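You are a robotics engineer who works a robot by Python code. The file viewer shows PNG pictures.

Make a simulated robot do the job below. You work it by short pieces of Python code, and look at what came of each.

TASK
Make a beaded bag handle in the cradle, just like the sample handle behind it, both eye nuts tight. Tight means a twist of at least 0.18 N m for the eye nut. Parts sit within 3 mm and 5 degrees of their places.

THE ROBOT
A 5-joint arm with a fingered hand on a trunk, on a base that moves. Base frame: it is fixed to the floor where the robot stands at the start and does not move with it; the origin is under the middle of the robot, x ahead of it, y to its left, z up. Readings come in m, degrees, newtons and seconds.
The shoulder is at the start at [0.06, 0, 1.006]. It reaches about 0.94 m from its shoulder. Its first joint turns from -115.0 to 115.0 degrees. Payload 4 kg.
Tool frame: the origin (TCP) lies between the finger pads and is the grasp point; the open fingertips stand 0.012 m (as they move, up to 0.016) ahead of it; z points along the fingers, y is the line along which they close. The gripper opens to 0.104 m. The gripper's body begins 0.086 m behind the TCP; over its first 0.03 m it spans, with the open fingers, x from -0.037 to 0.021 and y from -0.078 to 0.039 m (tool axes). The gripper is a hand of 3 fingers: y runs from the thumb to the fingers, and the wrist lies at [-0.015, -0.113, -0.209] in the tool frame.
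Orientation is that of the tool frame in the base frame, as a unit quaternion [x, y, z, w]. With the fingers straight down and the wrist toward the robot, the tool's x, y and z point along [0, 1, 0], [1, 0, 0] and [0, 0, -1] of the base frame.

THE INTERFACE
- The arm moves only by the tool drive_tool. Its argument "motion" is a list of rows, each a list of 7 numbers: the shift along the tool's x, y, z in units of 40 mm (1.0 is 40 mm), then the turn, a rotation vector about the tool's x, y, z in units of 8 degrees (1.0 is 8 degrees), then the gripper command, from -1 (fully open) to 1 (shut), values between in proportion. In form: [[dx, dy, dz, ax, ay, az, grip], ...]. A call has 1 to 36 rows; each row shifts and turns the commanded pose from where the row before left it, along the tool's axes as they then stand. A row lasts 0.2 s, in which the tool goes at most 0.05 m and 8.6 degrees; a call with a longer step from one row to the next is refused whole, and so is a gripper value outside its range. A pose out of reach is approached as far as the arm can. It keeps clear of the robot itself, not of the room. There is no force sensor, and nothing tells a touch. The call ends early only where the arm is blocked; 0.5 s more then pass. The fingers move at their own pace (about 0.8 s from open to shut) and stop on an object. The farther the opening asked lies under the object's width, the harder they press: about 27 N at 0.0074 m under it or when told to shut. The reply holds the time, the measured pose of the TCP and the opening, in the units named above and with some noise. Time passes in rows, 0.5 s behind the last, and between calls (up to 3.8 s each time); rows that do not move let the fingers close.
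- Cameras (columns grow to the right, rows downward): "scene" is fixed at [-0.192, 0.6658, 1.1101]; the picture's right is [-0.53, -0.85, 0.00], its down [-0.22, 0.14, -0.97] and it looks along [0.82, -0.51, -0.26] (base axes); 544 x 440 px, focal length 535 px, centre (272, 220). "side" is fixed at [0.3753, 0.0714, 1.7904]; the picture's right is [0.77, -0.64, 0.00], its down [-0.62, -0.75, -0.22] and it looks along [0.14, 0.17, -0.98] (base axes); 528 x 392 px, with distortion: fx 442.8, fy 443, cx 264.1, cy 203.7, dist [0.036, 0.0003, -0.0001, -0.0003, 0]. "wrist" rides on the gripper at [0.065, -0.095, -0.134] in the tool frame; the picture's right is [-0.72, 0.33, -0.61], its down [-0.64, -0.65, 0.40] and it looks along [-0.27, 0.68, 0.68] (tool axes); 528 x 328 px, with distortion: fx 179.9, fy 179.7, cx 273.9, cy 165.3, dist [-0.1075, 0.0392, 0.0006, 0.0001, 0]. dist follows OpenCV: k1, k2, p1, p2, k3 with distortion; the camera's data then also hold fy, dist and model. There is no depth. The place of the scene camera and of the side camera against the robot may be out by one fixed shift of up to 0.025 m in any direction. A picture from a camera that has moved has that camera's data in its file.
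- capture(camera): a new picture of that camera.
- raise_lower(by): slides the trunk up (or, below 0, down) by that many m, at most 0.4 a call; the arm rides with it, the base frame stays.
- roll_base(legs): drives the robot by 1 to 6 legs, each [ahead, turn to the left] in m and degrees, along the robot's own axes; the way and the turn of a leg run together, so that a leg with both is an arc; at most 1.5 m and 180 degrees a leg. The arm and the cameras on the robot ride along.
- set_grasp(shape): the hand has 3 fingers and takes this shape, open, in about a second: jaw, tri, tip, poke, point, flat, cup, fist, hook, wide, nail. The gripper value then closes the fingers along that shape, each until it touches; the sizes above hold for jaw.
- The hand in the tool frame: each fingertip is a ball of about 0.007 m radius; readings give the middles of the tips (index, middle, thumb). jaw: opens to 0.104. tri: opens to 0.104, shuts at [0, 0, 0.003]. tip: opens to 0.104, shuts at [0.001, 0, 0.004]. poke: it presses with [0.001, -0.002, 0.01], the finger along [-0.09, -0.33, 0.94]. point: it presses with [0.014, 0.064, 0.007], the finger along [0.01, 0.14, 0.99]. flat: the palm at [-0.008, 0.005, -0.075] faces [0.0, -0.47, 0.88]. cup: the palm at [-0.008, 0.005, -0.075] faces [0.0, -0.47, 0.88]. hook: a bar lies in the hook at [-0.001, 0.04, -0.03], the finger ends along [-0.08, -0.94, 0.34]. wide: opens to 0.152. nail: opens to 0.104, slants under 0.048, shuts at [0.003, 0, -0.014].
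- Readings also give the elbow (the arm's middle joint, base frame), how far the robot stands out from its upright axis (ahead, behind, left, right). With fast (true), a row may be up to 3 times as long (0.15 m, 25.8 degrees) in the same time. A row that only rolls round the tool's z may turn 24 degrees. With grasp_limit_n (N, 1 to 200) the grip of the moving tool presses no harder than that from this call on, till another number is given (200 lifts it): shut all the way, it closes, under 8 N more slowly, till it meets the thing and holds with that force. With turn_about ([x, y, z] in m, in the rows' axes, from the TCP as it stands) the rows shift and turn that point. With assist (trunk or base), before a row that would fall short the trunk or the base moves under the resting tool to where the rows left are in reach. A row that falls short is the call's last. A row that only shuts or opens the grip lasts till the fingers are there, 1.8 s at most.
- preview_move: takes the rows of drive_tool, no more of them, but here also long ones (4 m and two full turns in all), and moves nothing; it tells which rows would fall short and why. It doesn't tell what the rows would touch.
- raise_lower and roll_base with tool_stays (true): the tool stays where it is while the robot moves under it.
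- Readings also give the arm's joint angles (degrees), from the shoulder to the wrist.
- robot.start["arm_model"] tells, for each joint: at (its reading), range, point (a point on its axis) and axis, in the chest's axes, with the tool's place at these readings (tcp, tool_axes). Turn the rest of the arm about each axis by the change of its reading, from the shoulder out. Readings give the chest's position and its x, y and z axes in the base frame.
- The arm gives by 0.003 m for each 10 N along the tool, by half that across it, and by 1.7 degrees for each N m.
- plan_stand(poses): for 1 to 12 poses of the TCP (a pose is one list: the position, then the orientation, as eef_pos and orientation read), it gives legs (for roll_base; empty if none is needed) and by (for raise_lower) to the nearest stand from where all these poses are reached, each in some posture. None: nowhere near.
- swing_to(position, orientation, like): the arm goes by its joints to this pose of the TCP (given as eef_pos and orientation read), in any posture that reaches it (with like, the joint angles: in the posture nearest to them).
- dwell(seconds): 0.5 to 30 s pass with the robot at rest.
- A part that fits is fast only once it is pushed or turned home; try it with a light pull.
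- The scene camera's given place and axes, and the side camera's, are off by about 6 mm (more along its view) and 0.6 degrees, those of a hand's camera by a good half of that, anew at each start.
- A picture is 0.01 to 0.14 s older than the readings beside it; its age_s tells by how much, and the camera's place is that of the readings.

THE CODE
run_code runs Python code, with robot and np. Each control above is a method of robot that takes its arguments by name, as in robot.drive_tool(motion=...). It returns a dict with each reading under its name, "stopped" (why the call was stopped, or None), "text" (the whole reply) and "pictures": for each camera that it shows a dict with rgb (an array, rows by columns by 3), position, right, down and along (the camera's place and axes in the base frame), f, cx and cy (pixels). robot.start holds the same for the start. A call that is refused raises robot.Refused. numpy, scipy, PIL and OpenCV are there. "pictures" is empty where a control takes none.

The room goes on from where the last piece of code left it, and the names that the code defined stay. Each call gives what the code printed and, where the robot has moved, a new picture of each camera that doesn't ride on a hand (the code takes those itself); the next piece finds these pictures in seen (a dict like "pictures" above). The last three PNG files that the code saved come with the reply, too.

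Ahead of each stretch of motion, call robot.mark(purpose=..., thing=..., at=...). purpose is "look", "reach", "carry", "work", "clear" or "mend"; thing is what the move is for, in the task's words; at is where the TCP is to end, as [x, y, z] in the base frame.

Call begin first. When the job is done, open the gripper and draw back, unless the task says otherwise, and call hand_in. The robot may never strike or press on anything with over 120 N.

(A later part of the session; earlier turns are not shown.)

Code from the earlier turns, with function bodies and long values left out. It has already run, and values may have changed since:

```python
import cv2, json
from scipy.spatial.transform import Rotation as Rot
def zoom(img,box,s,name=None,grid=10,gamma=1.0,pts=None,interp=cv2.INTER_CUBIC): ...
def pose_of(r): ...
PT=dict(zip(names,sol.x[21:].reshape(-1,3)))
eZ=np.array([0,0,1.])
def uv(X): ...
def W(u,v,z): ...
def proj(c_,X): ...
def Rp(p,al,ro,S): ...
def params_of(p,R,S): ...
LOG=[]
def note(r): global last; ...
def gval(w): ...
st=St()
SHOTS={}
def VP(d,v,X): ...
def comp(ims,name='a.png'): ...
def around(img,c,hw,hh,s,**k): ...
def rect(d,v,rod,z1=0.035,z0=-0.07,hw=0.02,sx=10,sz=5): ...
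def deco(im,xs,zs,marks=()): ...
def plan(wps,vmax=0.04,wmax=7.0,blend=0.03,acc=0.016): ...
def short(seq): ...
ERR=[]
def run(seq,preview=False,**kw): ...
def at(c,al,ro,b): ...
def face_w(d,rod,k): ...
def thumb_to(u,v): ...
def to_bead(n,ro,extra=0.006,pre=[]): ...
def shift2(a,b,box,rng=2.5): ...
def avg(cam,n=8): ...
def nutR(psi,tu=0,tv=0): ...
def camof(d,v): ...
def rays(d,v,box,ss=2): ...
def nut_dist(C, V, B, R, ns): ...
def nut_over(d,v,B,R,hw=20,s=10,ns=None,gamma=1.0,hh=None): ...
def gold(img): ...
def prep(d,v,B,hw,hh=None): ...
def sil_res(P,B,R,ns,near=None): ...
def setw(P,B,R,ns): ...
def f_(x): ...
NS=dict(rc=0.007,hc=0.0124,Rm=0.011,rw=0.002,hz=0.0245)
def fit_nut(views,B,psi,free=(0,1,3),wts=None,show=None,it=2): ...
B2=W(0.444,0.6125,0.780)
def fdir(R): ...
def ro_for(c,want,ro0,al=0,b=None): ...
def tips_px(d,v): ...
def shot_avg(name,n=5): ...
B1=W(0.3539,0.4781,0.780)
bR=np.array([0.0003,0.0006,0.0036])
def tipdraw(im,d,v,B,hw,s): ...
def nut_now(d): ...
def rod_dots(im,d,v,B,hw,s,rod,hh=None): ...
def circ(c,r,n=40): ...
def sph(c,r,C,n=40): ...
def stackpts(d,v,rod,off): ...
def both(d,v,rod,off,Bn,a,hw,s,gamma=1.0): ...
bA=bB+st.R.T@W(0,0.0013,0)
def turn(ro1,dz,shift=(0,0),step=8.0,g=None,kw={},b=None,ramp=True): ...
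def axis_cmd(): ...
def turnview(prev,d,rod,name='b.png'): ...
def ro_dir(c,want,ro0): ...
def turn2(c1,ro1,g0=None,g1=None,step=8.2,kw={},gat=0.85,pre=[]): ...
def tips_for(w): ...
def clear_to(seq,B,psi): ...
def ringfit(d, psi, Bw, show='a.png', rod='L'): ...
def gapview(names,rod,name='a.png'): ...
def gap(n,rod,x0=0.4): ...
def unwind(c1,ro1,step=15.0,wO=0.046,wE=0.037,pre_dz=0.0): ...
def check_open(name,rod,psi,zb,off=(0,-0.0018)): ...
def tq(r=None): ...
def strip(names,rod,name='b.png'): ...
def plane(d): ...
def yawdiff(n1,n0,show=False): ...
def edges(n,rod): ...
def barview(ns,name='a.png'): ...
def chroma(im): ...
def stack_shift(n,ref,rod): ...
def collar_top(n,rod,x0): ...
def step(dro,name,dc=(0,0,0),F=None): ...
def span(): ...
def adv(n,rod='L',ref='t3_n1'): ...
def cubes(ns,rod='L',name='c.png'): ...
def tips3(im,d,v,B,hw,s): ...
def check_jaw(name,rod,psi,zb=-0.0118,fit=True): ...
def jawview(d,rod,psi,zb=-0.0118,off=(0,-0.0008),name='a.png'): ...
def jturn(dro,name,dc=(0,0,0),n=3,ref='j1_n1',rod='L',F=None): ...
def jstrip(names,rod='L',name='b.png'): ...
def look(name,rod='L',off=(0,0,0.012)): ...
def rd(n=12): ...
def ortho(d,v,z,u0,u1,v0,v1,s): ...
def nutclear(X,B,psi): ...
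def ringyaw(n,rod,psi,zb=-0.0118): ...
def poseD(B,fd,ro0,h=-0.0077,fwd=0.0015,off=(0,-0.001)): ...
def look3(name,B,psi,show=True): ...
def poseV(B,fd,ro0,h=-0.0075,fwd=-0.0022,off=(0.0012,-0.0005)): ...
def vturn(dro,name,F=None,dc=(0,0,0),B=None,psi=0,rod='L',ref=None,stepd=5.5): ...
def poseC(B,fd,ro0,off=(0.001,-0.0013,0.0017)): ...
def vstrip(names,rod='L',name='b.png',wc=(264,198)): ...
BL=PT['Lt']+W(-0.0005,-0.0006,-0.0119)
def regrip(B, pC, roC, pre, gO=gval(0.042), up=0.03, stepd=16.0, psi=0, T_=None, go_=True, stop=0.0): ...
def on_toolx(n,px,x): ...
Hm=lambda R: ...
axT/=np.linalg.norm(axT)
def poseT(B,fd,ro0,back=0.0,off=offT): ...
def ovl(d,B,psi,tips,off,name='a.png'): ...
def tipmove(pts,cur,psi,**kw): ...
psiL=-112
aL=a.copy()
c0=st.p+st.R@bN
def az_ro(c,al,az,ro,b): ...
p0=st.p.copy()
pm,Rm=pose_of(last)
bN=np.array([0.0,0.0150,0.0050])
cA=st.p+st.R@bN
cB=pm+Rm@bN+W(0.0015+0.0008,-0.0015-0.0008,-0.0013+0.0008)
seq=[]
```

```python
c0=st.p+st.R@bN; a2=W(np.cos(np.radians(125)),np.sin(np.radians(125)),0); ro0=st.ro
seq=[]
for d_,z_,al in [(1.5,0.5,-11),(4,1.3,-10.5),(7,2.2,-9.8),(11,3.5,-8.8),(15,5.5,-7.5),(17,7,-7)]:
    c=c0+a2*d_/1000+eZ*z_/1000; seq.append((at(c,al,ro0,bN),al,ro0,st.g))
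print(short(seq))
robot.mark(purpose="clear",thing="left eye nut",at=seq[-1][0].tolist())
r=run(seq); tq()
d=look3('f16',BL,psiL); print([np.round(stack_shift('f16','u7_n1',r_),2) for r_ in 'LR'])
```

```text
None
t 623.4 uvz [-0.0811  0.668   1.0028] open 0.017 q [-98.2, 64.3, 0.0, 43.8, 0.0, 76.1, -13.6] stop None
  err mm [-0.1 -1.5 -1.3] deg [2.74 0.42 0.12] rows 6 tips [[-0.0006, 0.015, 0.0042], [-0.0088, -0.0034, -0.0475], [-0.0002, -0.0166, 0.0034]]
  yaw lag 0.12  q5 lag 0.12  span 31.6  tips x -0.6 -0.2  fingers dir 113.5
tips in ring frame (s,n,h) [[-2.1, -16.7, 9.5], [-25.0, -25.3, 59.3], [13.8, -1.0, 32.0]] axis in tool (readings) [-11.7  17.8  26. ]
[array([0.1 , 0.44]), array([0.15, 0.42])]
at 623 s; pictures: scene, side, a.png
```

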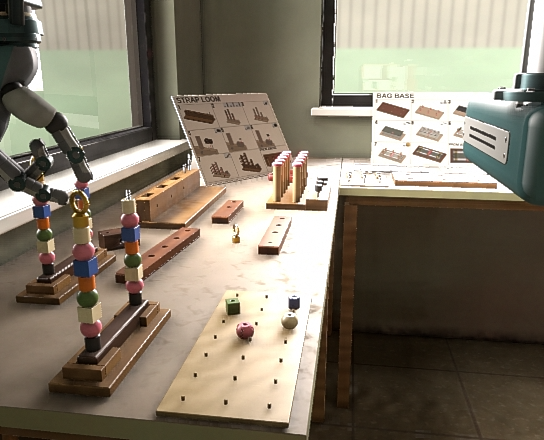

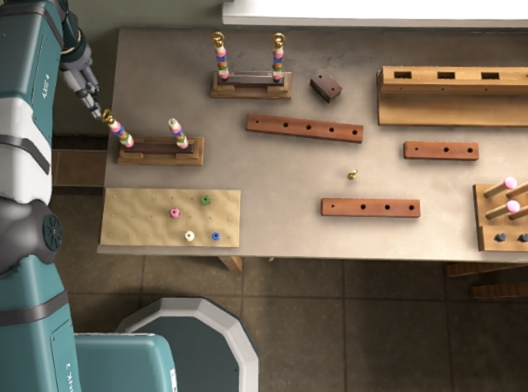

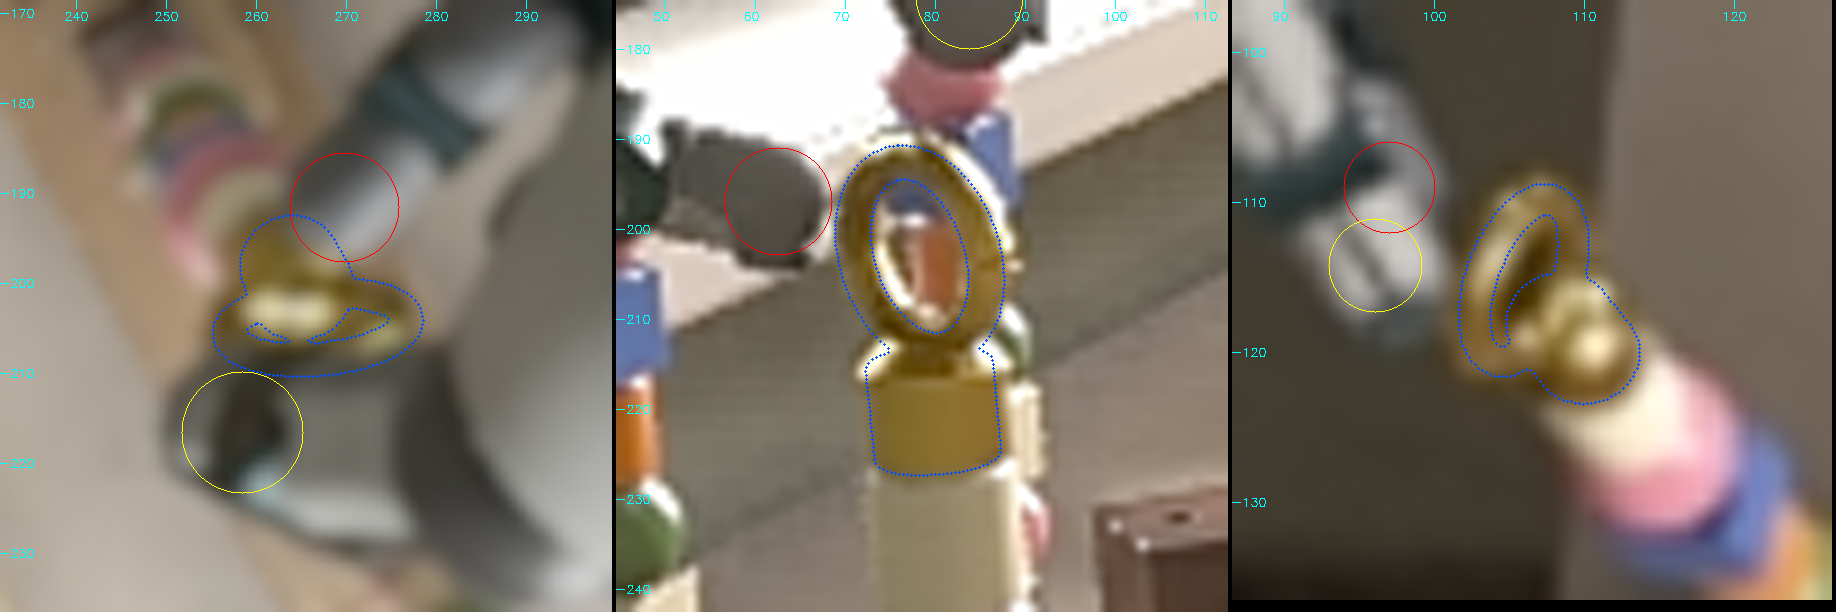

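```python
st.al=-7+2.62; st.p=st.p+W(0.0006,-0.0024,0); st.R=Rp(st.p,st.al,st.ro,st.S)
pm,Rm=pose_of(last); print(np.round(uv(pm-st.p)*1000,1),np.round(uv(np.degrees(Rot.from_matrix(Rm@st.R.T).as_rotvec())),2))
byt={r['t']:r for r in LOG}
ks=list(SHOTS); ks=ks[ks.index('pre_n1'):ks.index('s24_n1')]
for k in ks:
    s=SHOTS[k]; r=byt.get(s['r']['t']); pc,Rc=s['cmd']; _,al,ro,_=params_of(pc,Rc,st.S); pm,Rm=pose_of(r); T=np.array(r['fingertips'])*1000
    print('%-8s'%k,'p',np.round(uv(pc),4),'ro %.0f fd %.0f'%(r['joint angles'][6],fdir(Rc)),'axis',np.round(uv(pc+Rc@bA-PT['Lt'])*1000,1),'err',np.round(uv(pm-pc)*1000,1),'idx',T[0].round(1),'th',T[2].round(1))
print(uv(B1) if 'B1' in globals() else None)
```

```text
[-0.7  0.9 -1.3] [0.15 0.03 0.15]
pre_n1   p [0.3473 0.4793 0.8148] ro -119 fd 175 axis [ 419.7 -189.3 -180.2] err [-0.1 -1.2 -0.2] idx [ 0.6 24.9  3.6] th [  0.5 -25.9   2.4]
pre2_n1  p [0.3522 0.4786 0.8077] ro -119 fd 174 axis [ 424.6 -190.1 -187.2] err [-1.1  0.5 -0.6] idx [ 0.6 24.9  3.6] th [  0.5 -25.9   2.4]
grip_n1  p [0.3522 0.4786 0.8077] ro -119 fd 174 axis [ 424.6 -190.1 -187.2] err [-1.   0.6 -0.4] idx [-0.2 16.1  4.5] th [  0.4 -19.3   3.7]
up_n1    p [0.3522 0.4786 0.8377] ro -119 fd 174 axis [ 424.6 -190.1 -157.2] err [-0.7  0.  -0.2] idx [-0.2 16.1  4.5] th [  0.4 -19.3   3.7]
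hov_n1   p [-0.0692  0.6653  1.    ] ro -168 fd -92 axis [0.  1.3 5. ] err [1.1 3.  0.3] idx [-0.2 16.1  4.5] th [  0.4 -19.3   3.7]
hov2_n1  p [-0.0694  0.6614  0.9972] ro -168 fd -92 axis [-0.2 -2.6  2.2] err [-0.5  1.   0.3] idx [-0.2 16.1  4.5] th [  0.4 -19.3   3.7]
in_n1    p [-0.0694  0.6614  0.9942] ro -168 fd -92 axis [-0.2 -2.6 -0.8] err [1.3 0.9 0.3] idx [-0.2 16.1  4.5] th [  0.4 -19.3   3.7]
in2_n1   p [-0.0694  0.6614  0.9917] ro -168 fd -92 axis [-0.2 -2.6 -3.3] err [-0.1  0.7  0.7] idx [-0.2 16.1  4.5] th [  0.4 -19.3   3.7]
t1_n1    p [-0.0727  0.665   0.9905] ro -88 fd -170 axis [-0.2 -2.6 -4.5] err [-1.   0.7 -1.7] idx [-0.2 16.1  4.5] th [  0.4 -19.3   3.7]
t2_n1    p [-0.068   0.669   0.9885] ro 12 fd 84 axis [-0.2 -2.6 -6.5] err [-0.4  0.3  0.4] idx [-0.1 14.4  4.2] th [  0.1 -18.2   2.3]
t3_n1    p [-0.0709  0.6668  0.9864] ro -56 fd 156 axis [ 1.1 -3.  -8.5] err [-0.7  1.5 -0.1] idx [-0.5 24.9  4.1] th [  0.6 -26.    2.9]
t4_n1    p [-0.0709  0.6668  0.9864] ro -56 fd 156 axis [ 1.1 -3.  -8.5] err [-1.   1.5 -0. ] idx [-0.1 13.   3.5] th [ -1.2 -13.6   2. ]
t5_n1    p [-0.067   0.667   0.9859] ro 54 fd 40 axis [-1.5 -2.9 -9. ] err [-0.1  0.9 -1.1] idx [ 0.6 14.2  4.8] th [  0.2 -15.6   2.9]
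t6_n1    p [-0.056   0.6605  0.9859] ro 54 fd 39 axis [ 9.4 -9.3 -9. ] err [-0.8  1.  -1.6] idx [ 1.  14.3  3.2] th [  0.9 -15.2   2.3]
t7_n1    p [-0.0687  0.6685  0.9892] ro 19 fd 76 axis [-1.4 -2.9 -5.7] err [-1.2 -0.5  0.3] idx [-0.3 25.4  3.9] th [ -0.1 -25.3   3. ]
t8_n1    p [-0.0687  0.6685  0.9892] ro 20 fd 76 axis [-1.4 -2.9 -5.7] err [-1.5 -0.3  0.1] idx [-0.3 14.2  3.8] th [  0.2 -17.1   3. ]
t9_n1    p [-0.0672  0.6667  0.9892] ro 79 fd 15 axis [-2.3 -1.6 -5.7] err [-0.1  0.9 -0.6] idx [-0.3 14.2  3.8] th [  0.2 -17.1   3. ]
t10_n1   p [-0.0688  0.6641  0.9889] ro 168 fd -69 axis [-1.1  0.  -6. ] err [-0.  -1.4 -0.1] idx [-0.3 14.2  3.8] th [  0.2 -17.1   3. ]
t11_n1   p [-0.0688  0.6641  0.9914] ro 168 fd -69 axis [-1.1  0.  -3.5] err [ 0.8 -0.6 -1.6] idx [-0.3 14.2  3.8] th [  0.  -15.8   1.9]
u1_n1    p [-0.0693  0.6634  0.9887] ro -170 fd -90 axis [-0.2 -0.6 -6.2] err [-0.7  0.5  0.6] idx [-0.3 25.3  4.1] th [ -0.4 -26.1   4.1]
g1_n1    p [-0.0693  0.6634  0.9887] ro -170 fd -90 axis [-0.2 -0.6 -6.2] err [ 0.2 -0.4  0.5] idx [ 0.8 13.5  4.7] th [ -0.7 -17.6   3.1]
s1_n1    p [-0.0692  0.668   0.9885] ro 0 fd 97 axis [-0.6 -3.6 -6.4] err [-0.3  0.6  1. ] idx [ 1.1 14.1  3.6] th [  2.2 -17.    2.1]
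s2_n1    p [-0.0686  0.6635  0.9876] ro 169 fd -70 axis [-0.7 -0.6 -7.3] err [-1.1 -1.4 -0.6] idx [ 1.1 12.7  4.2] th [ -0.2 -17.1   2. ]
u2_n1    p [-0.0693  0.6633  0.9876] ro -171 fd -89 axis [-0.2 -0.7 -7.3] err [-0.6  1.8 -1.4] idx [ 0.5 24.4  3.1] th [  0.3 -25.5   3.5]
g2_n1    p [-0.0694  0.6628  0.9883] ro -171 fd -89 axis [-0.3 -1.2 -6.6] err [-0.3 -0.  -1.5] idx [ 0.2 17.4  4.3] th [ -0.9 -17.8   3.3]
s3_n1    p [-0.0713  0.6643  0.9881] ro -111 fd -147 axis [ 0.8 -1.8 -6.8] err [ 0.   0.4 -2.2] idx [ 0.2 17.4  4.3] th [  0.7 -16.2   3.9]
s4_n1    p [-0.0716  0.6656  0.9881] ro -79 fd -180 axis [ 0.9 -2.7 -6.8] err [ 0.5  0.6 -0.7] idx [ 0.2 17.4  4.3] th [ -0.9 -17.3   3.2]
s5_n1    p [-0.0711  0.6668  0.9881] ro -47 fd 147 axis [ 0.5 -3.5 -6.8] err [-1.2 -0.5 -1.6] idx [ 0.2 17.4  4.3] th [  0.  -16.9   2.8]
s6_n1    p [-0.0699  0.6676  0.9881] ro -15 fd 113 axis [-0.3 -3.9 -6.8] err [-1.9  1.3 -1.1] idx [ 0.  16.2  4.4] th [  1.3 -16.8   2.7]
s7_n1    p [-0.0692  0.6677  0.9881] ro 3 fd 93 axis [-0.8 -3.9 -6.8] err [-2.5  1.  -1.2] idx [ 0.  16.2  4.4] th [  1.3 -16.8   2.7]
s8_n1    p [-0.0687  0.6677  0.9881] ro 15 fd 81 axis [-1.1 -3.8 -6.8] err [-2.5  1.2 -1. ] idx [ 1.  15.2  2.8] th [  1.  -16.9   1. ]
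s9_n1    p [-0.0675  0.667   0.9878] ro 47 fd 48 axis [-1.8 -3.3 -7.1] err [-0.7  1.7 -1. ] idx [ 0.2 14.8  3.1] th [ -0.2 -16.8   3. ]
s10_n1   p [-0.067   0.6661  0.9878] ro 73 fd 21 axis [-2.1 -2.7 -7.1] err [-1.2  1.7 -1.2] idx [ 0.2 14.8  3.1] th [ -0.2 -16.8   3. ]
s11_n1   p [-0.067   0.6648  0.9878] ro 105 fd -10 axis [-2.  -1.9 -7.1] err [ 0.3  1.1 -0.8] idx [ 0.2 14.8  3.1] th [ -0.2 -16.8   3. ]
s12_n1   p [-0.0676  0.6641  0.9876] ro 137 fd -40 axis [-1.6 -0.9 -7.3] err [-1.5  0.2  0.7] idx [ 0.  16.2  3.2] th [  1.3 -15.6   1.3]
s13_n1   p [-0.0687  0.6638  0.9876] ro 169 fd -70 axis [-0.8 -0.3 -7.3] err [-0.8  1.6  0.2] idx [ 0.1 16.4  2.4] th [  1.3 -15.6   1.3]
u3_n1    p [-0.0691  0.6681  0.9876] ro 2 fd 95 axis [-0.7 -3.5 -7.3] err [-0.7  1.6 -1.2] idx [ 0.3 26.4  3.3] th [ -0.2 -25.8   2.5]
g3_n1    p [-0.0687  0.6679  0.9883] ro 2 fd 95 axis [-0.3 -3.7 -6.6] err [-0.6  0.9 -2. ] idx [ 0.4 15.2  2.4] th [  0.2 -17.1   2.9]
s14_n1   p [-0.0673  0.6674  0.9883] ro 37 fd 57 axis [-1.2 -3.3 -6.6] err [-1.1  1.2 -0.1] idx [ 0.6 15.2  2.9] th [  1.1 -14.5   4.3]
s15_n1   p [-0.0665  0.6662  0.988 ] ro 74 fd 21 axis [-1.6 -2.5 -6.9] err [-0.3  1.3 -0.7] idx [ 0.6 15.2  2.9] th [  1.1 -16.4   3.5]
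s16_n1   p [-0.0665  0.6652  0.9878] ro 106 fd -11 axis [-1.5 -1.4 -7.1] err [-0.7  0.2 -0. ] idx [ 0.6 15.2  2.9] th [  0.1 -15.1   3.3]
s17_n1   p [-0.067   0.6645  0.9878] ro 134 fd -37 axis [-1.1 -0.7 -7.1] err [-0.4  0.6 -0.2] idx [ 0.6 15.2  2.9] th [ -1.  -14.3   2. ]
s18_n1   p [-0.0682  0.6638  0.9878] ro 169 fd -70 axis [-0.3 -0.3 -7.1] err [-1.7  0.4 -1.4] idx [ 0.5 15.1  3.2] th [ -0.2 -15.    2.9]
u4_n1    p [-0.0695  0.663   0.9881] ro -168 fd -92 axis [-0.3 -1.  -6.8] err [-1.1  1.4 -1.9] idx [ 0.2 22.7  3.7] th [  0.4 -23.3   2.6]
g4_n1    p [-0.0695  0.663   0.9881] ro -168 fd -92 axis [-0.3 -1.  -6.8] err [-1.4  1.6 -1.9] idx [1.9 4.7 0. ] th [ 1.1 -5.1 -0.2]
s19_n1   p [-0.0706  0.6637  0.9881] ro -128 fd -131 axis [ 0.9 -1.5 -6.8] err [-1.2  1.6 -1.2] idx [1.2 8.1 4.9] th [-0.2 -2.7  3.1]
m1_n1    p [-0.0851  0.6632  0.9851] ro -127 fd -129 axis [-13.7  -2.   -9.8] err [-1.1  1.  -1.6] idx [1.4 6.6 3.5] th [-1.6 -2.1  1.3]
u5_n1    p [-0.068   0.6629  0.9879] ro -163 fd -97 axis [ 1.6 -1.1 -7. ] err [-1.3  1.1 -1.5] idx [ 0.8 26.   3.9] th [ -0.6 -26.8   2.8]
g5_n1    p [-0.0678  0.6621  0.9877] ro -166 fd -93 axis [ 1.6 -1.9 -7.2] err [ 0.1  1.2 -1.8] idx [ 0.7 14.7  4.2] th [  0.4 -17.2   1.9]
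s20_n1   p [-0.0699  0.6634  0.9877] ro -126 fd -132 axis [ 1.6 -1.9 -7.2] err [-2.  -0.  -1.3] idx [ 1.2 13.8  3.6] th [ -0.5 -15.8   3. ]
s21_n1   p [-0.07    0.6645  0.9877] ro -97 fd -162 axis [ 2.4 -2.6 -7.2] err [-1.   1.2 -1.9] idx [ 1.2 13.8  3.6] th [  0.9 -16.8   3.7]
s22_n1   p [-0.0698  0.6654  0.9877] ro -74 fd 175 axis [ 2.6 -3.2 -7.2] err [-2.7  0.9 -1.2] idx [ 1.2 13.8  3.6] th [  0.9 -16.8   3.7]
s23_n1   p [-0.0684  0.6665  0.9877] ro -44 fd 144 axis [ 3.  -3.9 -7.2] err [-3.7  1.6 -0.8] idx [ 1.2 13.8  3.6] th [  0.9 -16.8   3.7]
[0.3539 0.4781 0.78  ]
at 623 s; pictures: none, as the robot has not moved
```

```python
d=shot_avg('n2_0',8); d['side']=(d['side'].astype(np.float32)+7*avg('side',7))/8
Bf,a_=fit_nut([(d,'scene',18),(d,'side',10)],B2,36,show='a.png')
comp([zoom(d['side'],(230,90,450,240),5,grid=20)],'b.png')
comp([around(SHOTS[n]['wrist'],(262,198),36,36,6,gamma=0.7) for n in['pre2_n1','grip_n1','up_n1','hov2_n1']],'c.png')
```

```text
nut [0.4443 0.613  0.78  ] yaw,tilt [34.7  0.   0. ] mse 0.444
at 623 s; pictures: a.png, b.png, c.png
```

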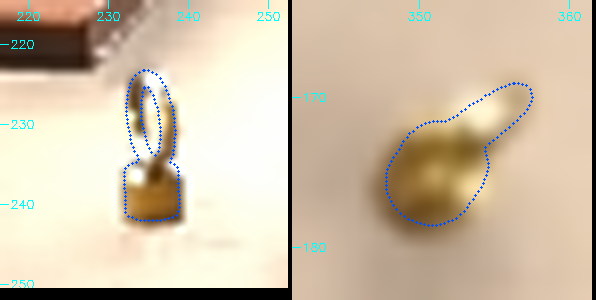

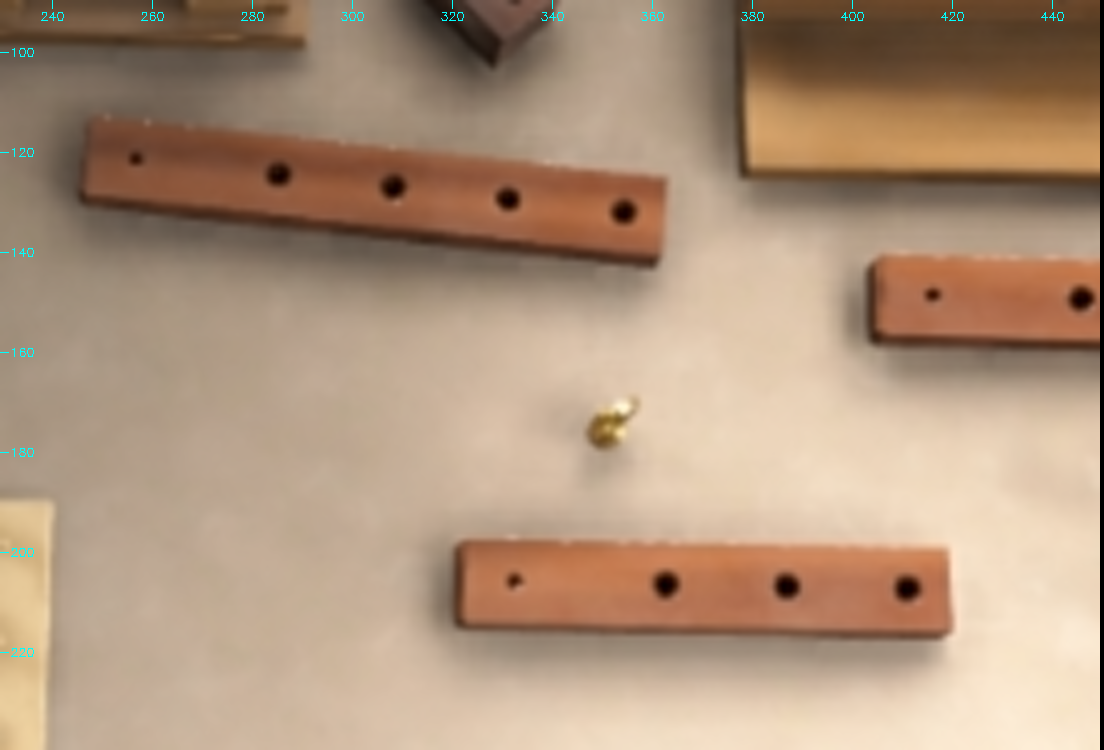

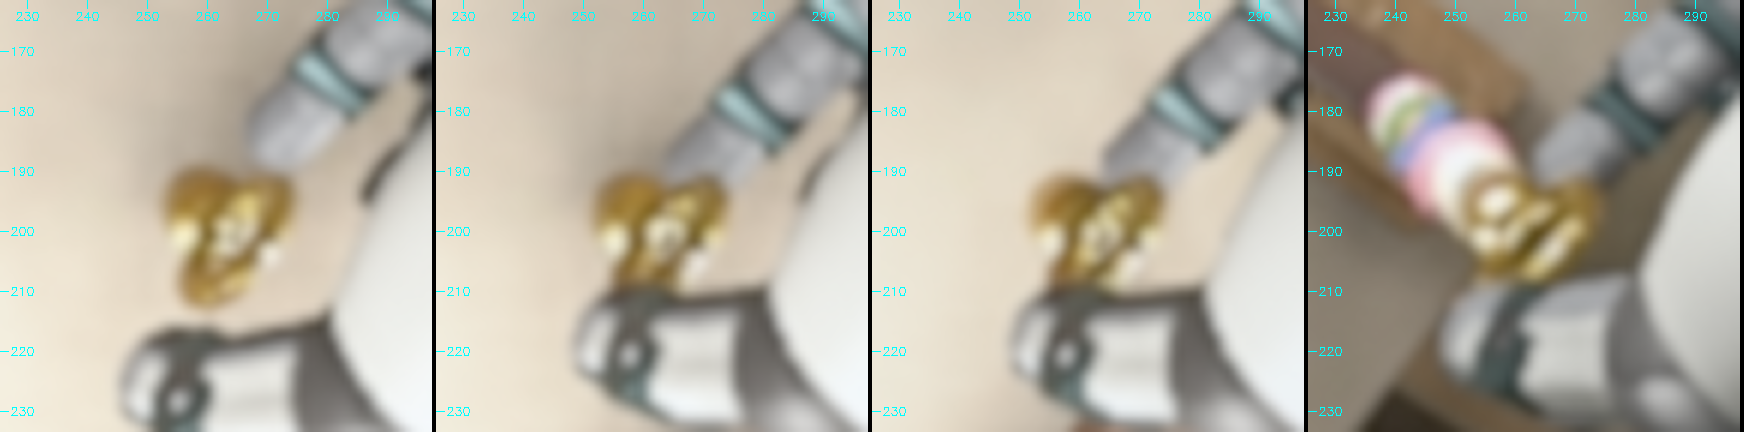

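```python
B2=Bf.copy(); psi2=35.0
cR=B2+eZ*NS['hz']; ro2=ro_for(cR,psi2+180,-160); pG=at(cR,0,ro2,bR); RG=Rp(pG,0,ro2,st.S); pPre=pG-RG[:,2]*0.012
print(uv(pG),ro2,uv(pPre))
g0=st.g; g1=gval(0.037)
wps=[(W(-0.083,0.668,1.050),-2,-18,g0,0.02),(W(0.12,0.63,1.045),0,-65,g1,0.08),(pG-RG[:,2]*0.075,0,ro2+10,g1,0.05),(pPre,0,ro2,g1)]
seq=plan(wps,vmax=0.04,wmax=7.6); print(len(seq),short(seq))
# opening: one step, once clear of the ring
seq=[(p_,al,ro,g0 if i<7 else g1) for i,(p_,al,ro,g_) in enumerate(seq)]
for p_,al,ro,g_ in seq[:12]:
    R_=Rp(p_,al,ro,st.S); w=(1-g_)/2*0.104
    print(np.round(uv(p_),3),round(ro),[round(nutclear(p_+R_@t,BL,psiL),1) for t in tips_for(w)])
```

```text
[0.44270494 0.61232541 0.80773613] -160.4611054584259 [0.43678976 0.60818163 0.81731944]
29 None
[-0.081  0.667  1.014] -14 [np.float64(11.1), np.float64(24.2)]
[-0.082  0.668  1.037] -17 [np.float64(29.5), np.float64(46.2)]
[-0.064  0.665  1.05 ] -22 [np.float64(37.7), np.float64(59.7)]
[-0.04   0.66   1.049] -28 [np.float64(42.9), np.float64(68.7)]
[-0.015  0.655  1.048] -34 [np.float64(57.6), np.float64(84.2)]
[0.01  0.651 1.048] -40 [np.float64(77.1), np.float64(103.7)]
[0.035 0.646 1.047] -45 [np.float64(98.9), np.float64(125.2)]
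[0.06  0.641 1.046] -51 [np.float64(113.0), np.float64(157.6)]
[0.085 0.637 1.045] -57 [np.float64(136.2), np.float64(180.7)]
[0.109 0.632 1.041] -63 [np.float64(158.3), np.float64(202.6)]
[0.131 0.628 1.034] -69 [np.float64(179.3), np.float64(223.2)]
[0.153 0.625 1.024] -75 [np.float64(198.5), np.float64(242.4)]
at 623 s; pictures: scene, side
```

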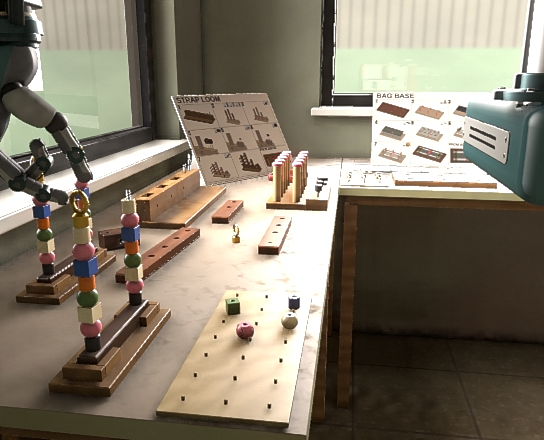

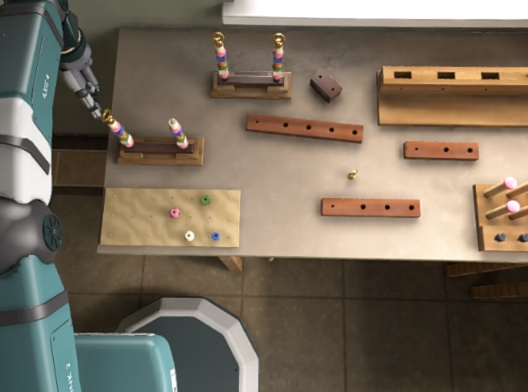

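```python
robot.mark(purpose="reach",thing="second eye nut",at=pG.tolist())
r=run(seq); tq()
d=shot_avg('pre_n2',6); d['side']=(d['side'].astype(np.float32)+5*avg('side',5))/6
Bw,aw=fit_nut([(d,'wrist',26)],B2,psi2,show='a.png')
print('nut1 ref:'); fit_nut([(SHOTS['pre2_n1'],'wrist',26)],W(0.3539,0.4781,0.78),-6)
print(np.round(SHOTS['pre2_n1']['cmd'][1].T@(_[0]+eZ*NS['hz']-SHOTS['pre2_n1']['cmd'][0])*1000,1) if False else '')
comp([around(SHOTS[n]['wrist'],(262,198),36,36,7,gamma=0.7) for n in['pre_n1','pre_n2']]+[around(d['scene'],proj('scene',B2+eZ*0.025)[0],28,28,9)],'c.png')
```

```text
t 629.6 uvz [0.4373 0.6087 0.8138] open 0.0365 q [-54.4, 82.3, 0.0, 39.4, 0.0, 58.2, -160.3] stop None
  err mm [ 0.6  0.5 -3.5] deg [-0.09  0.07 -0.22] rows 29 tips [[-0.0002, 0.0256, 0.0045], [-0.0088, -0.0034, -0.0475], [0.0, -0.0263, 0.0031]]
  yaw lag -0.22  q5 lag -0.16  span 51.9  tips x -0.2 0.0  fingers dir -144.8
nut [0.4443 0.6131 0.78  ] yaw,tilt [33.3  0.   0. ] mse 0.218
nut1 ref:
nut [0.3543 0.4783 0.78  ] yaw,tilt [-7.8  0.   0. ] mse 0.283
at 630 s; pictures: scene, side, a.png, c.png
```

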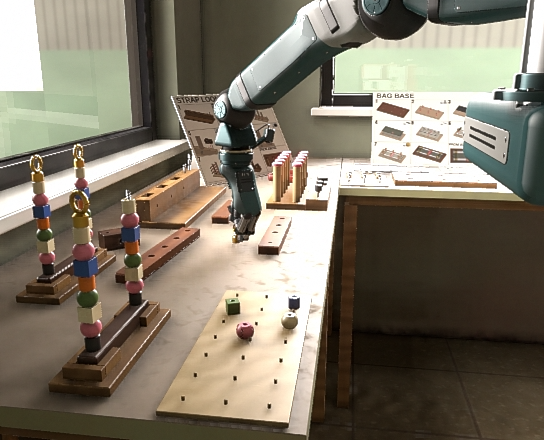

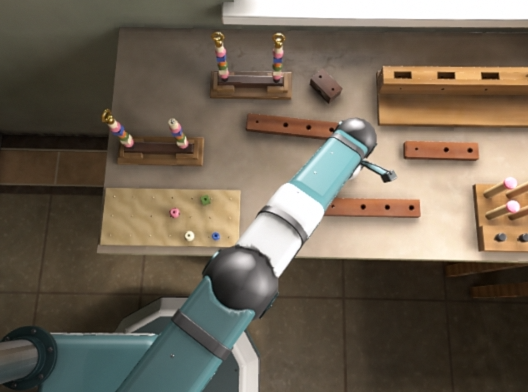

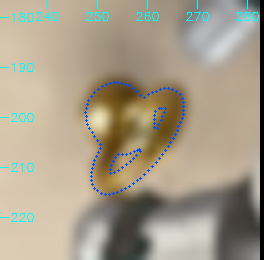

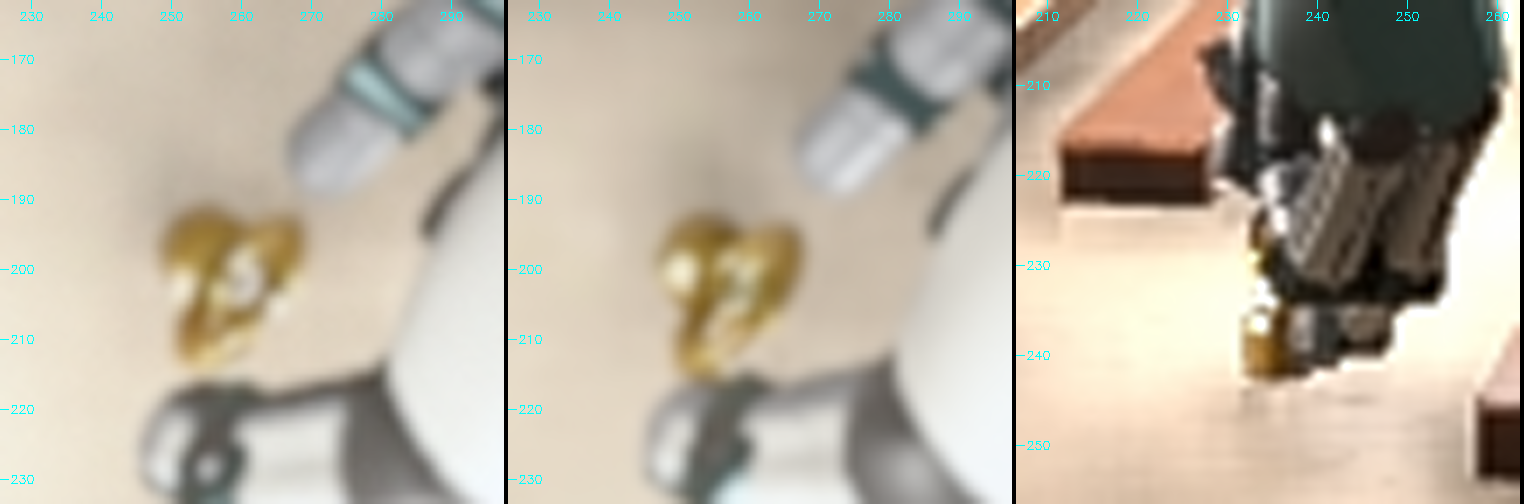

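```python
print(ERR[-1].round(1),ERR[-2].round(1))
dz=float(np.clip(-(ERR[-1][2]+ERR[-1][5])/2-0.6,0,2.5)); print('dz',dz)
pG2=pG+eZ*dz/1000; p0=st.p.copy()
seq=[(p0+(pG2-p0)*x,0,st.ro,st.g) for x in(0.35,0.75,0.95,1.0)]
r=run(seq)
d=shot_avg('pre2_n2',4); Bw,aw=fit_nut([(d,'wrist',26)],B2+eZ*dz/1000,33.3)
print('ring centre in tool',np.round(st.R.T@(Bw+eZ*NS['hz']-st.p)*1000,1))
comp([around(SHOTS[n]['wrist'],(262,198),36,36,7,gamma=0.7) for n in['pre2_n1','pre2_n2']]+[around(d['scene'],proj('scene',B2+eZ*0.025)[0],28,28,9)],'c.png')
```

```text
[ 0.6  0.5 -3.5  1.2 -0.2 -2. ] [-0.1 -1.5 -1.3  0.9 -2.2 -0.4]
dz 2.1666773343796857
t 630.7 uvz [0.4423 0.612  0.807 ] open 0.0365 q [-54.2, 86.0, 0.0, 33.1, 0.0, 60.8, -160.4] stop None
  err mm [-0.4 -0.3 -2.9] deg [ 0.14 -0.18 -0.1 ] rows 4 tips [[-0.0002, 0.0256, 0.0045], [-0.0088, -0.0034, -0.0475], [0.0, -0.0263, 0.0031]]
nut [0.4451 0.6123 0.7822] yaw,tilt [34.3  0.   0. ] mse 0.402
ring centre in tool [1.4 0.4 3.8]
at 631 s; pictures: scene, side, c.png
```

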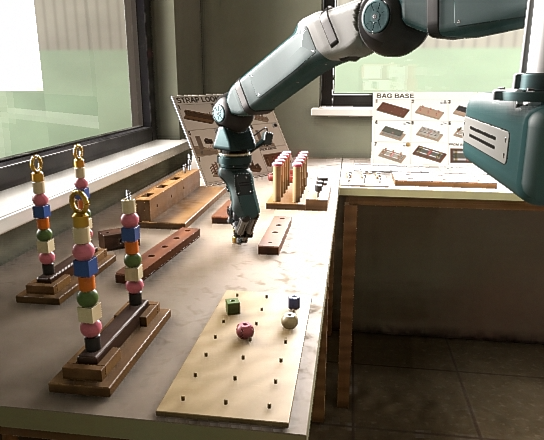

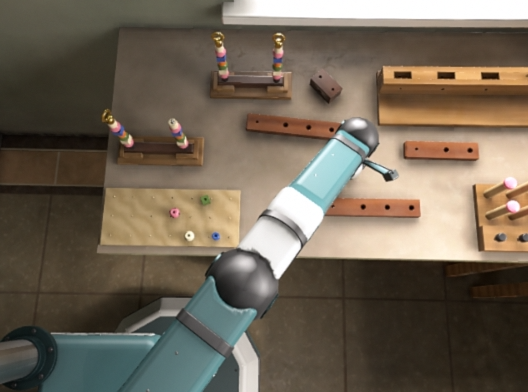

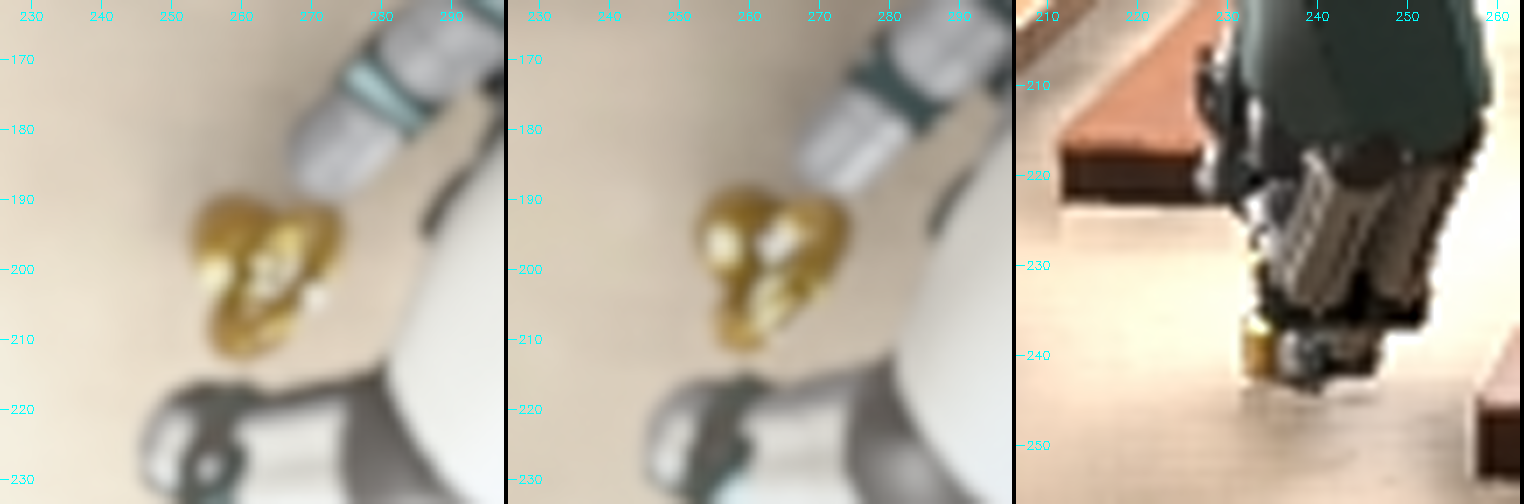

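```python
p1=st.p+st.R[:,0]*0.0008
r=run([(p1,0,st.ro,st.g)]) if False else None
r=run([(p1,0,st.ro,st.g),(p1,0,st.ro,1.0)],grasp_limit_n=6); tq()
d=shot_avg('grip_n2',4); Bw,aw=fit_nut([(d,'wrist',26)],B2+eZ*dz/1000,34)
print('ring centre in tool',np.round(st.R.T@(Bw+eZ*NS['hz']-st.p)*1000,1))
comp([around(SHOTS[n]['wrist'],(262,198),36,36,7,gamma=0.7) for n in['grip_n1','grip_n2']]+[around(d['scene'],proj('scene',B2+eZ*0.025)[0],28,28,9)],'c.png')
```

```text
t 632.0 uvz [0.4439 0.6123 0.8082] open 0.0218 q [-54.2, 86.0, 0.0, 33.1, 0.0, 60.8, -160.5] stop None
  err mm [ 0.7  0.7 -1.7] deg [ 0.14 -0.18 -0.04] rows 2 tips [[0.0013, 0.0177, 0.005], [-0.0092, -0.0037, -0.049], [0.0005, -0.0176, 0.0021]]
  yaw lag -0.04  q5 lag 0.04  span 35.3  tips x 1.3 0.5  fingers dir -145.1
nut [0.4449 0.6104 0.7822] yaw,tilt [7.3 0.  0. ] mse 0.339
ring centre in tool [2.1 1.4 3. ]
at 632 s; pictures: scene, side, c.png
```

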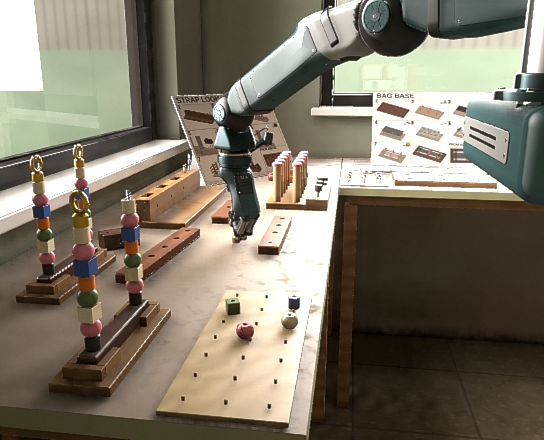

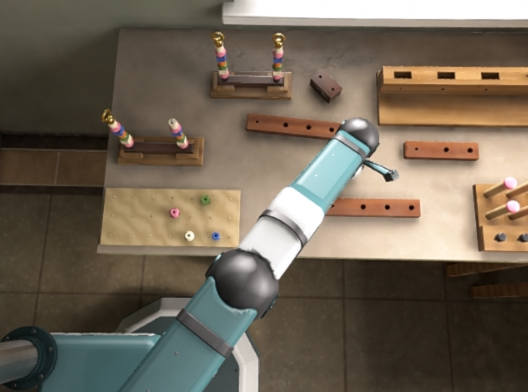

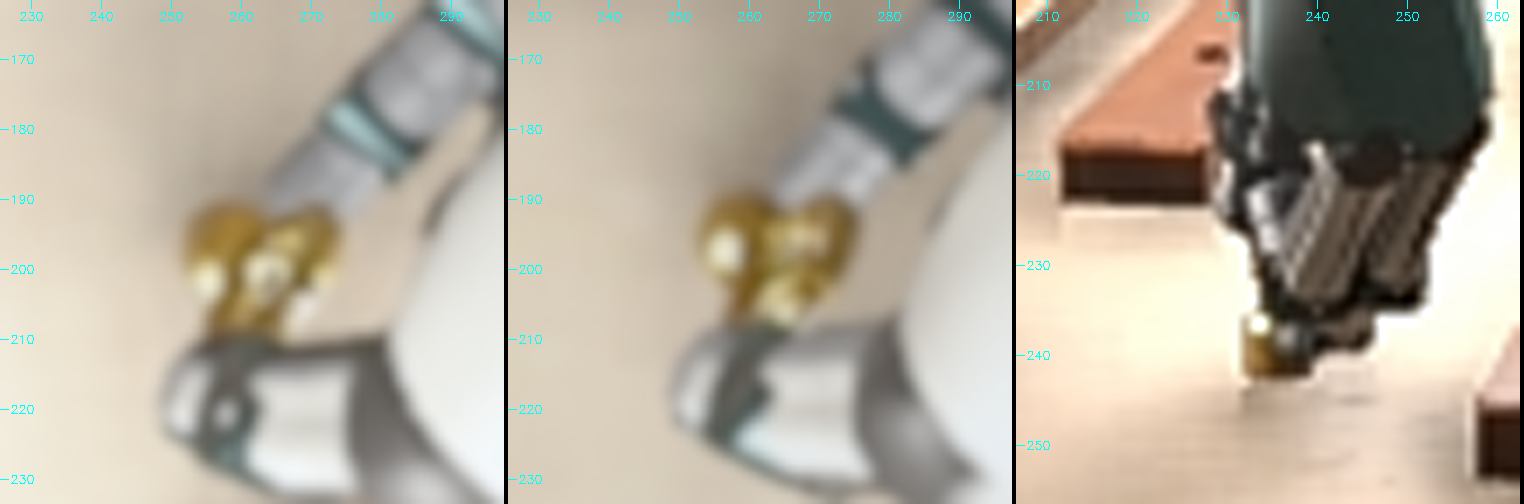

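```python
Bq,pq=ringfit(SHOTS['grip_n2'],34,B2+eZ*dz/1000,show=None)
Bq1,pq1=ringfit(SHOTS['grip_n1'],-7,W(0.3543,0.4783,0.78),show=None)
comp([nut_over(SHOTS['grip_n2'],'wrist',Bq,nutR(pq),26,10,gamma=0.7),nut_over(SHOTS['grip_n2'],'wrist',Bq,nutR(33),26,10,gamma=0.7),nut_over(SHOTS['grip_n1'],'wrist',Bq1,nutR(pq1),26,10,gamma=0.7)],'a.png')
```

```text
ring yaw 29.5 lead 5.4 centre in tool [0.9 0.4 3.8] mse 0.29
ring yaw 149.4 lead 25.1 centre in tool [2.  0.1 4. ] mse 0.34
at 632 s; pictures: a.png
```

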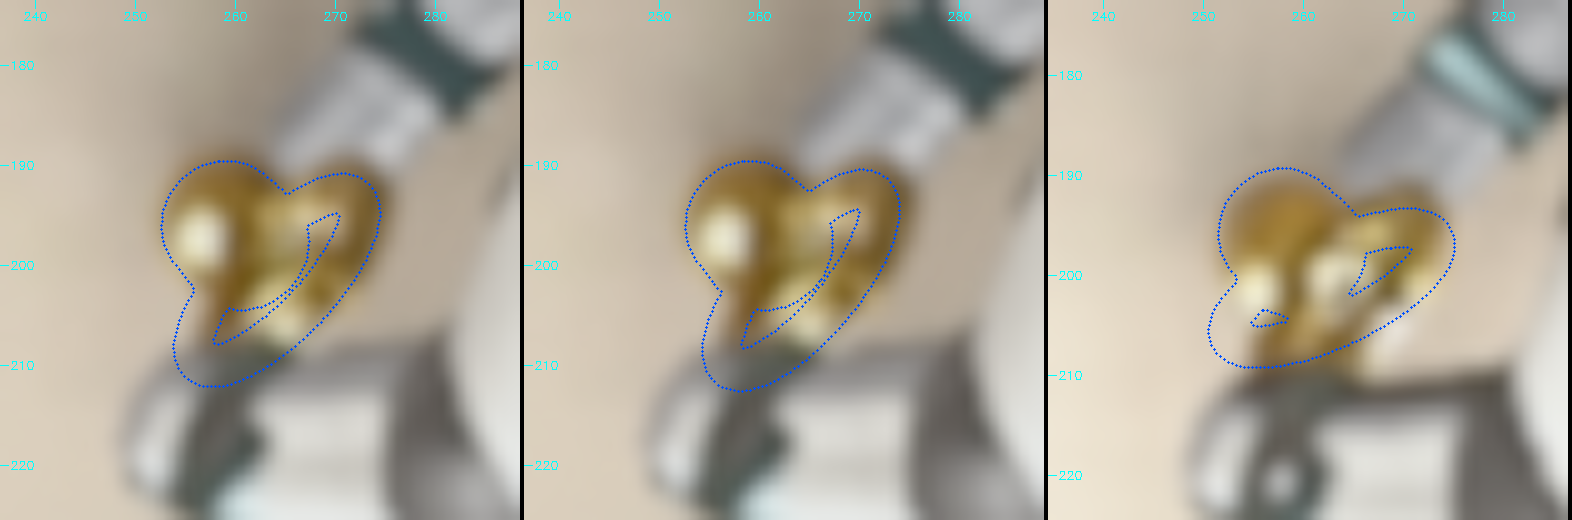

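```python
d=shot_avg('rodR',10); d['side']=(d['side'].astype(np.float32)+9*avg('side',9))/10
def dots(d,v,rod,hw,s):
    c=PT[rod+'t']-eZ*0.012; q0=VP(d,v,c)[0]; im=around(d[v],q0,hw,hw,s,gamma=0.8); x0=int(round(q0[0]))-hw; y0=int(round(q0[1]))-hw
    for q in VP(d,v,stackpts(d,v,rod,np.zeros(3))): cv2.circle(im,(int((q[0]-x0+.5)*s),int((q[1]-y0+.5)*s)),1,(0,255,0),-1)
    q=VP(d,v,PT[rod+'t'])[0]; cv2.circle(im,(int((q[0]-x0+.5)*s),int((q[1]-y0+.5)*s)),3,(255,0,0),-1)
    return im
d1=SHOTS['up_n1']
comp([deco(*rect(d1,'scene','L',z1=0.01,z0=-0.05,sz=9)),deco(*rect(d1,'scene','R',z1=0.01,z0=-0.05,sz=9)),deco(*rect(d,'scene','R',z1=0.01,z0=-0.05,sz=9))],'a.png')
try:
    comp([dots(d1,'side','L',16,16),dots(d1,'side','R',16,16),dots(d,'side','R',16,16)],'b.png')
except Exception as e: print(e)
cubes(['up_n1','rodR'],'R')
```

```text
at 632 s; pictures: a.png, b.png, c.png
```

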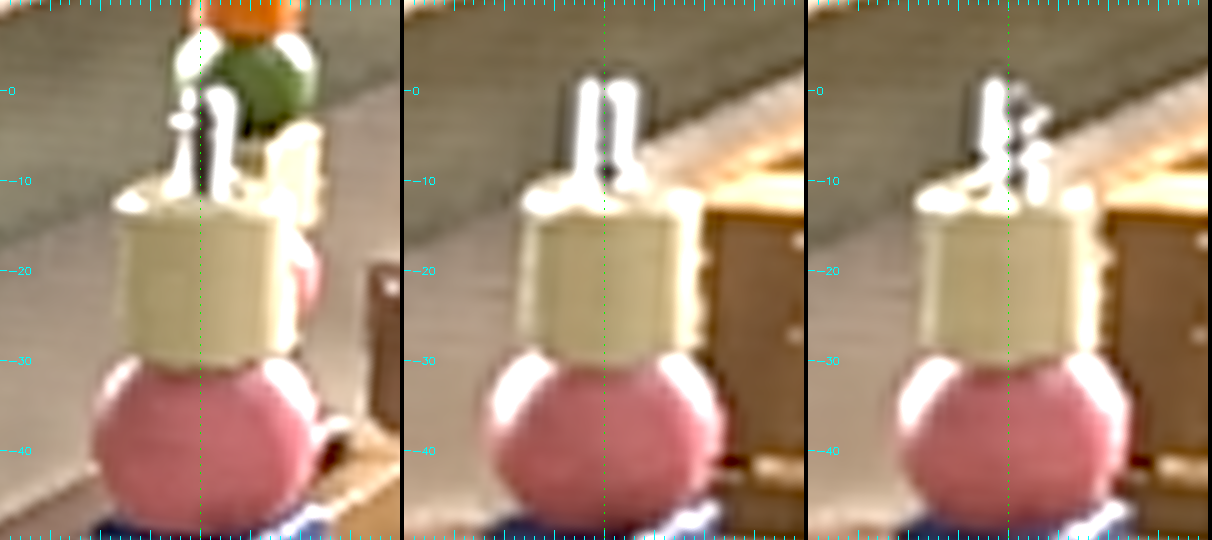

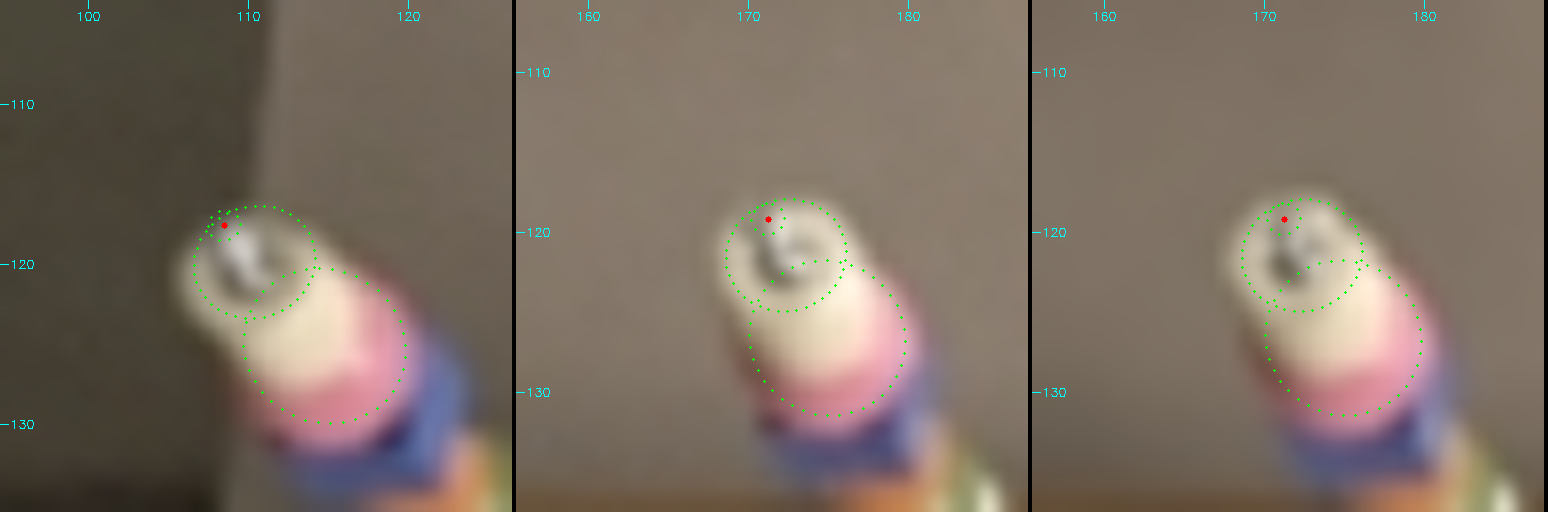

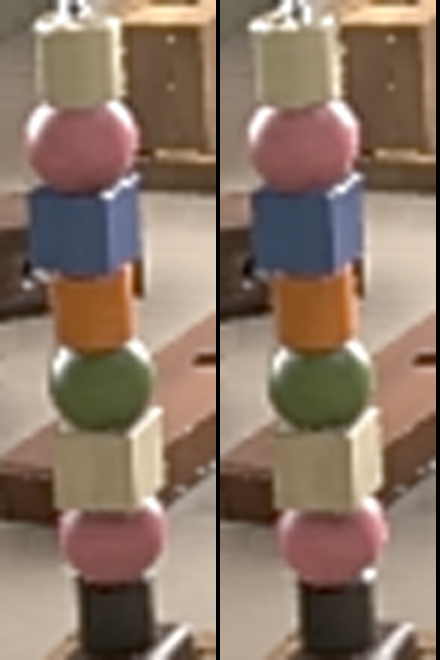

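```python
bA1=bA.copy()
bA=bA1+np.array([0.0004,0.0002,-0.0004])
cH=PT['Rt']+W(-0.0002,-0.0022,0.0065); roH=-169; pH=at(cH,0,roH,bA); p0=st.p.copy()
wps=[(p0+eZ*0.07,0,st.ro,1.0,0.04),(W(0.17,0.655,1.035),0,-166,1.0,0.08),(pH+eZ*0.028,0,roH,1.0,0.03),(pH,0,roH,1.0)]
seq=plan(wps,vmax=0.04,acc=0.012); print(len(seq),short(seq))
print([np.round(uv(s[0]+Rp(s[0],0,s[2],st.S)@bA-PT['Rt'])*1000).tolist() for s in seq[-7:]])
robot.mark(purpose="carry",thing="second eye nut",at=(pH-eZ*0.010).tolist())
r=run(seq); tq()
d=shot_avg('hov_n2',8); d['side']=(d['side'].astype(np.float32)+7*avg('side',7))/8
Bn=st.p+st.R@bA
comp([deco(*rect(SHOTS['hov2_n1'],'scene','L',z1=0.045,z0=-0.025,sz=9)),deco(*rect(d,'scene','R',z1=0.045,z0=-0.025,sz=9))],'a.png')
comp([around(SHOTS[n]['wrist'],(256,194),30,30,9,gamma=0.7) for n in['hov2_n1','hov_n2']]+[around(d['side'],proj('side',Bn+eZ*0.01)[0],20,20,13,gamma=0.8)],'b.png')
```

```text
18 None
[[98.0, -9.0, 35.0], [60.0, -6.0, 37.0], [24.0, -4.0, 36.0], [2.0, -2.0, 27.0], [-0.0, -2.0, 14.0], [-0.0, -2.0, 8.0], [-0.0, -2.0, 7.0]]
t 636.1 uvz [0.054  0.6642 0.9985] open 0.0217 q [-88.3, 44.2, 0.0, 81.9, 0.0, 53.8, -168.9] stop None
  err mm [ 1.   2.3 -2.8] deg [ 0.19 -0.05 -0.12] rows 18 tips [[0.0013, 0.0177, 0.005], [-0.0077, -0.0029, -0.0575], [-0.0004, -0.0173, 0.003]]
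  yaw lag -0.12  q5 lag -0.10  span 35.0  tips x 1.3 -0.4  fingers dir -102.4
at 636 s; pictures: scene, side, a.png, b.png
```

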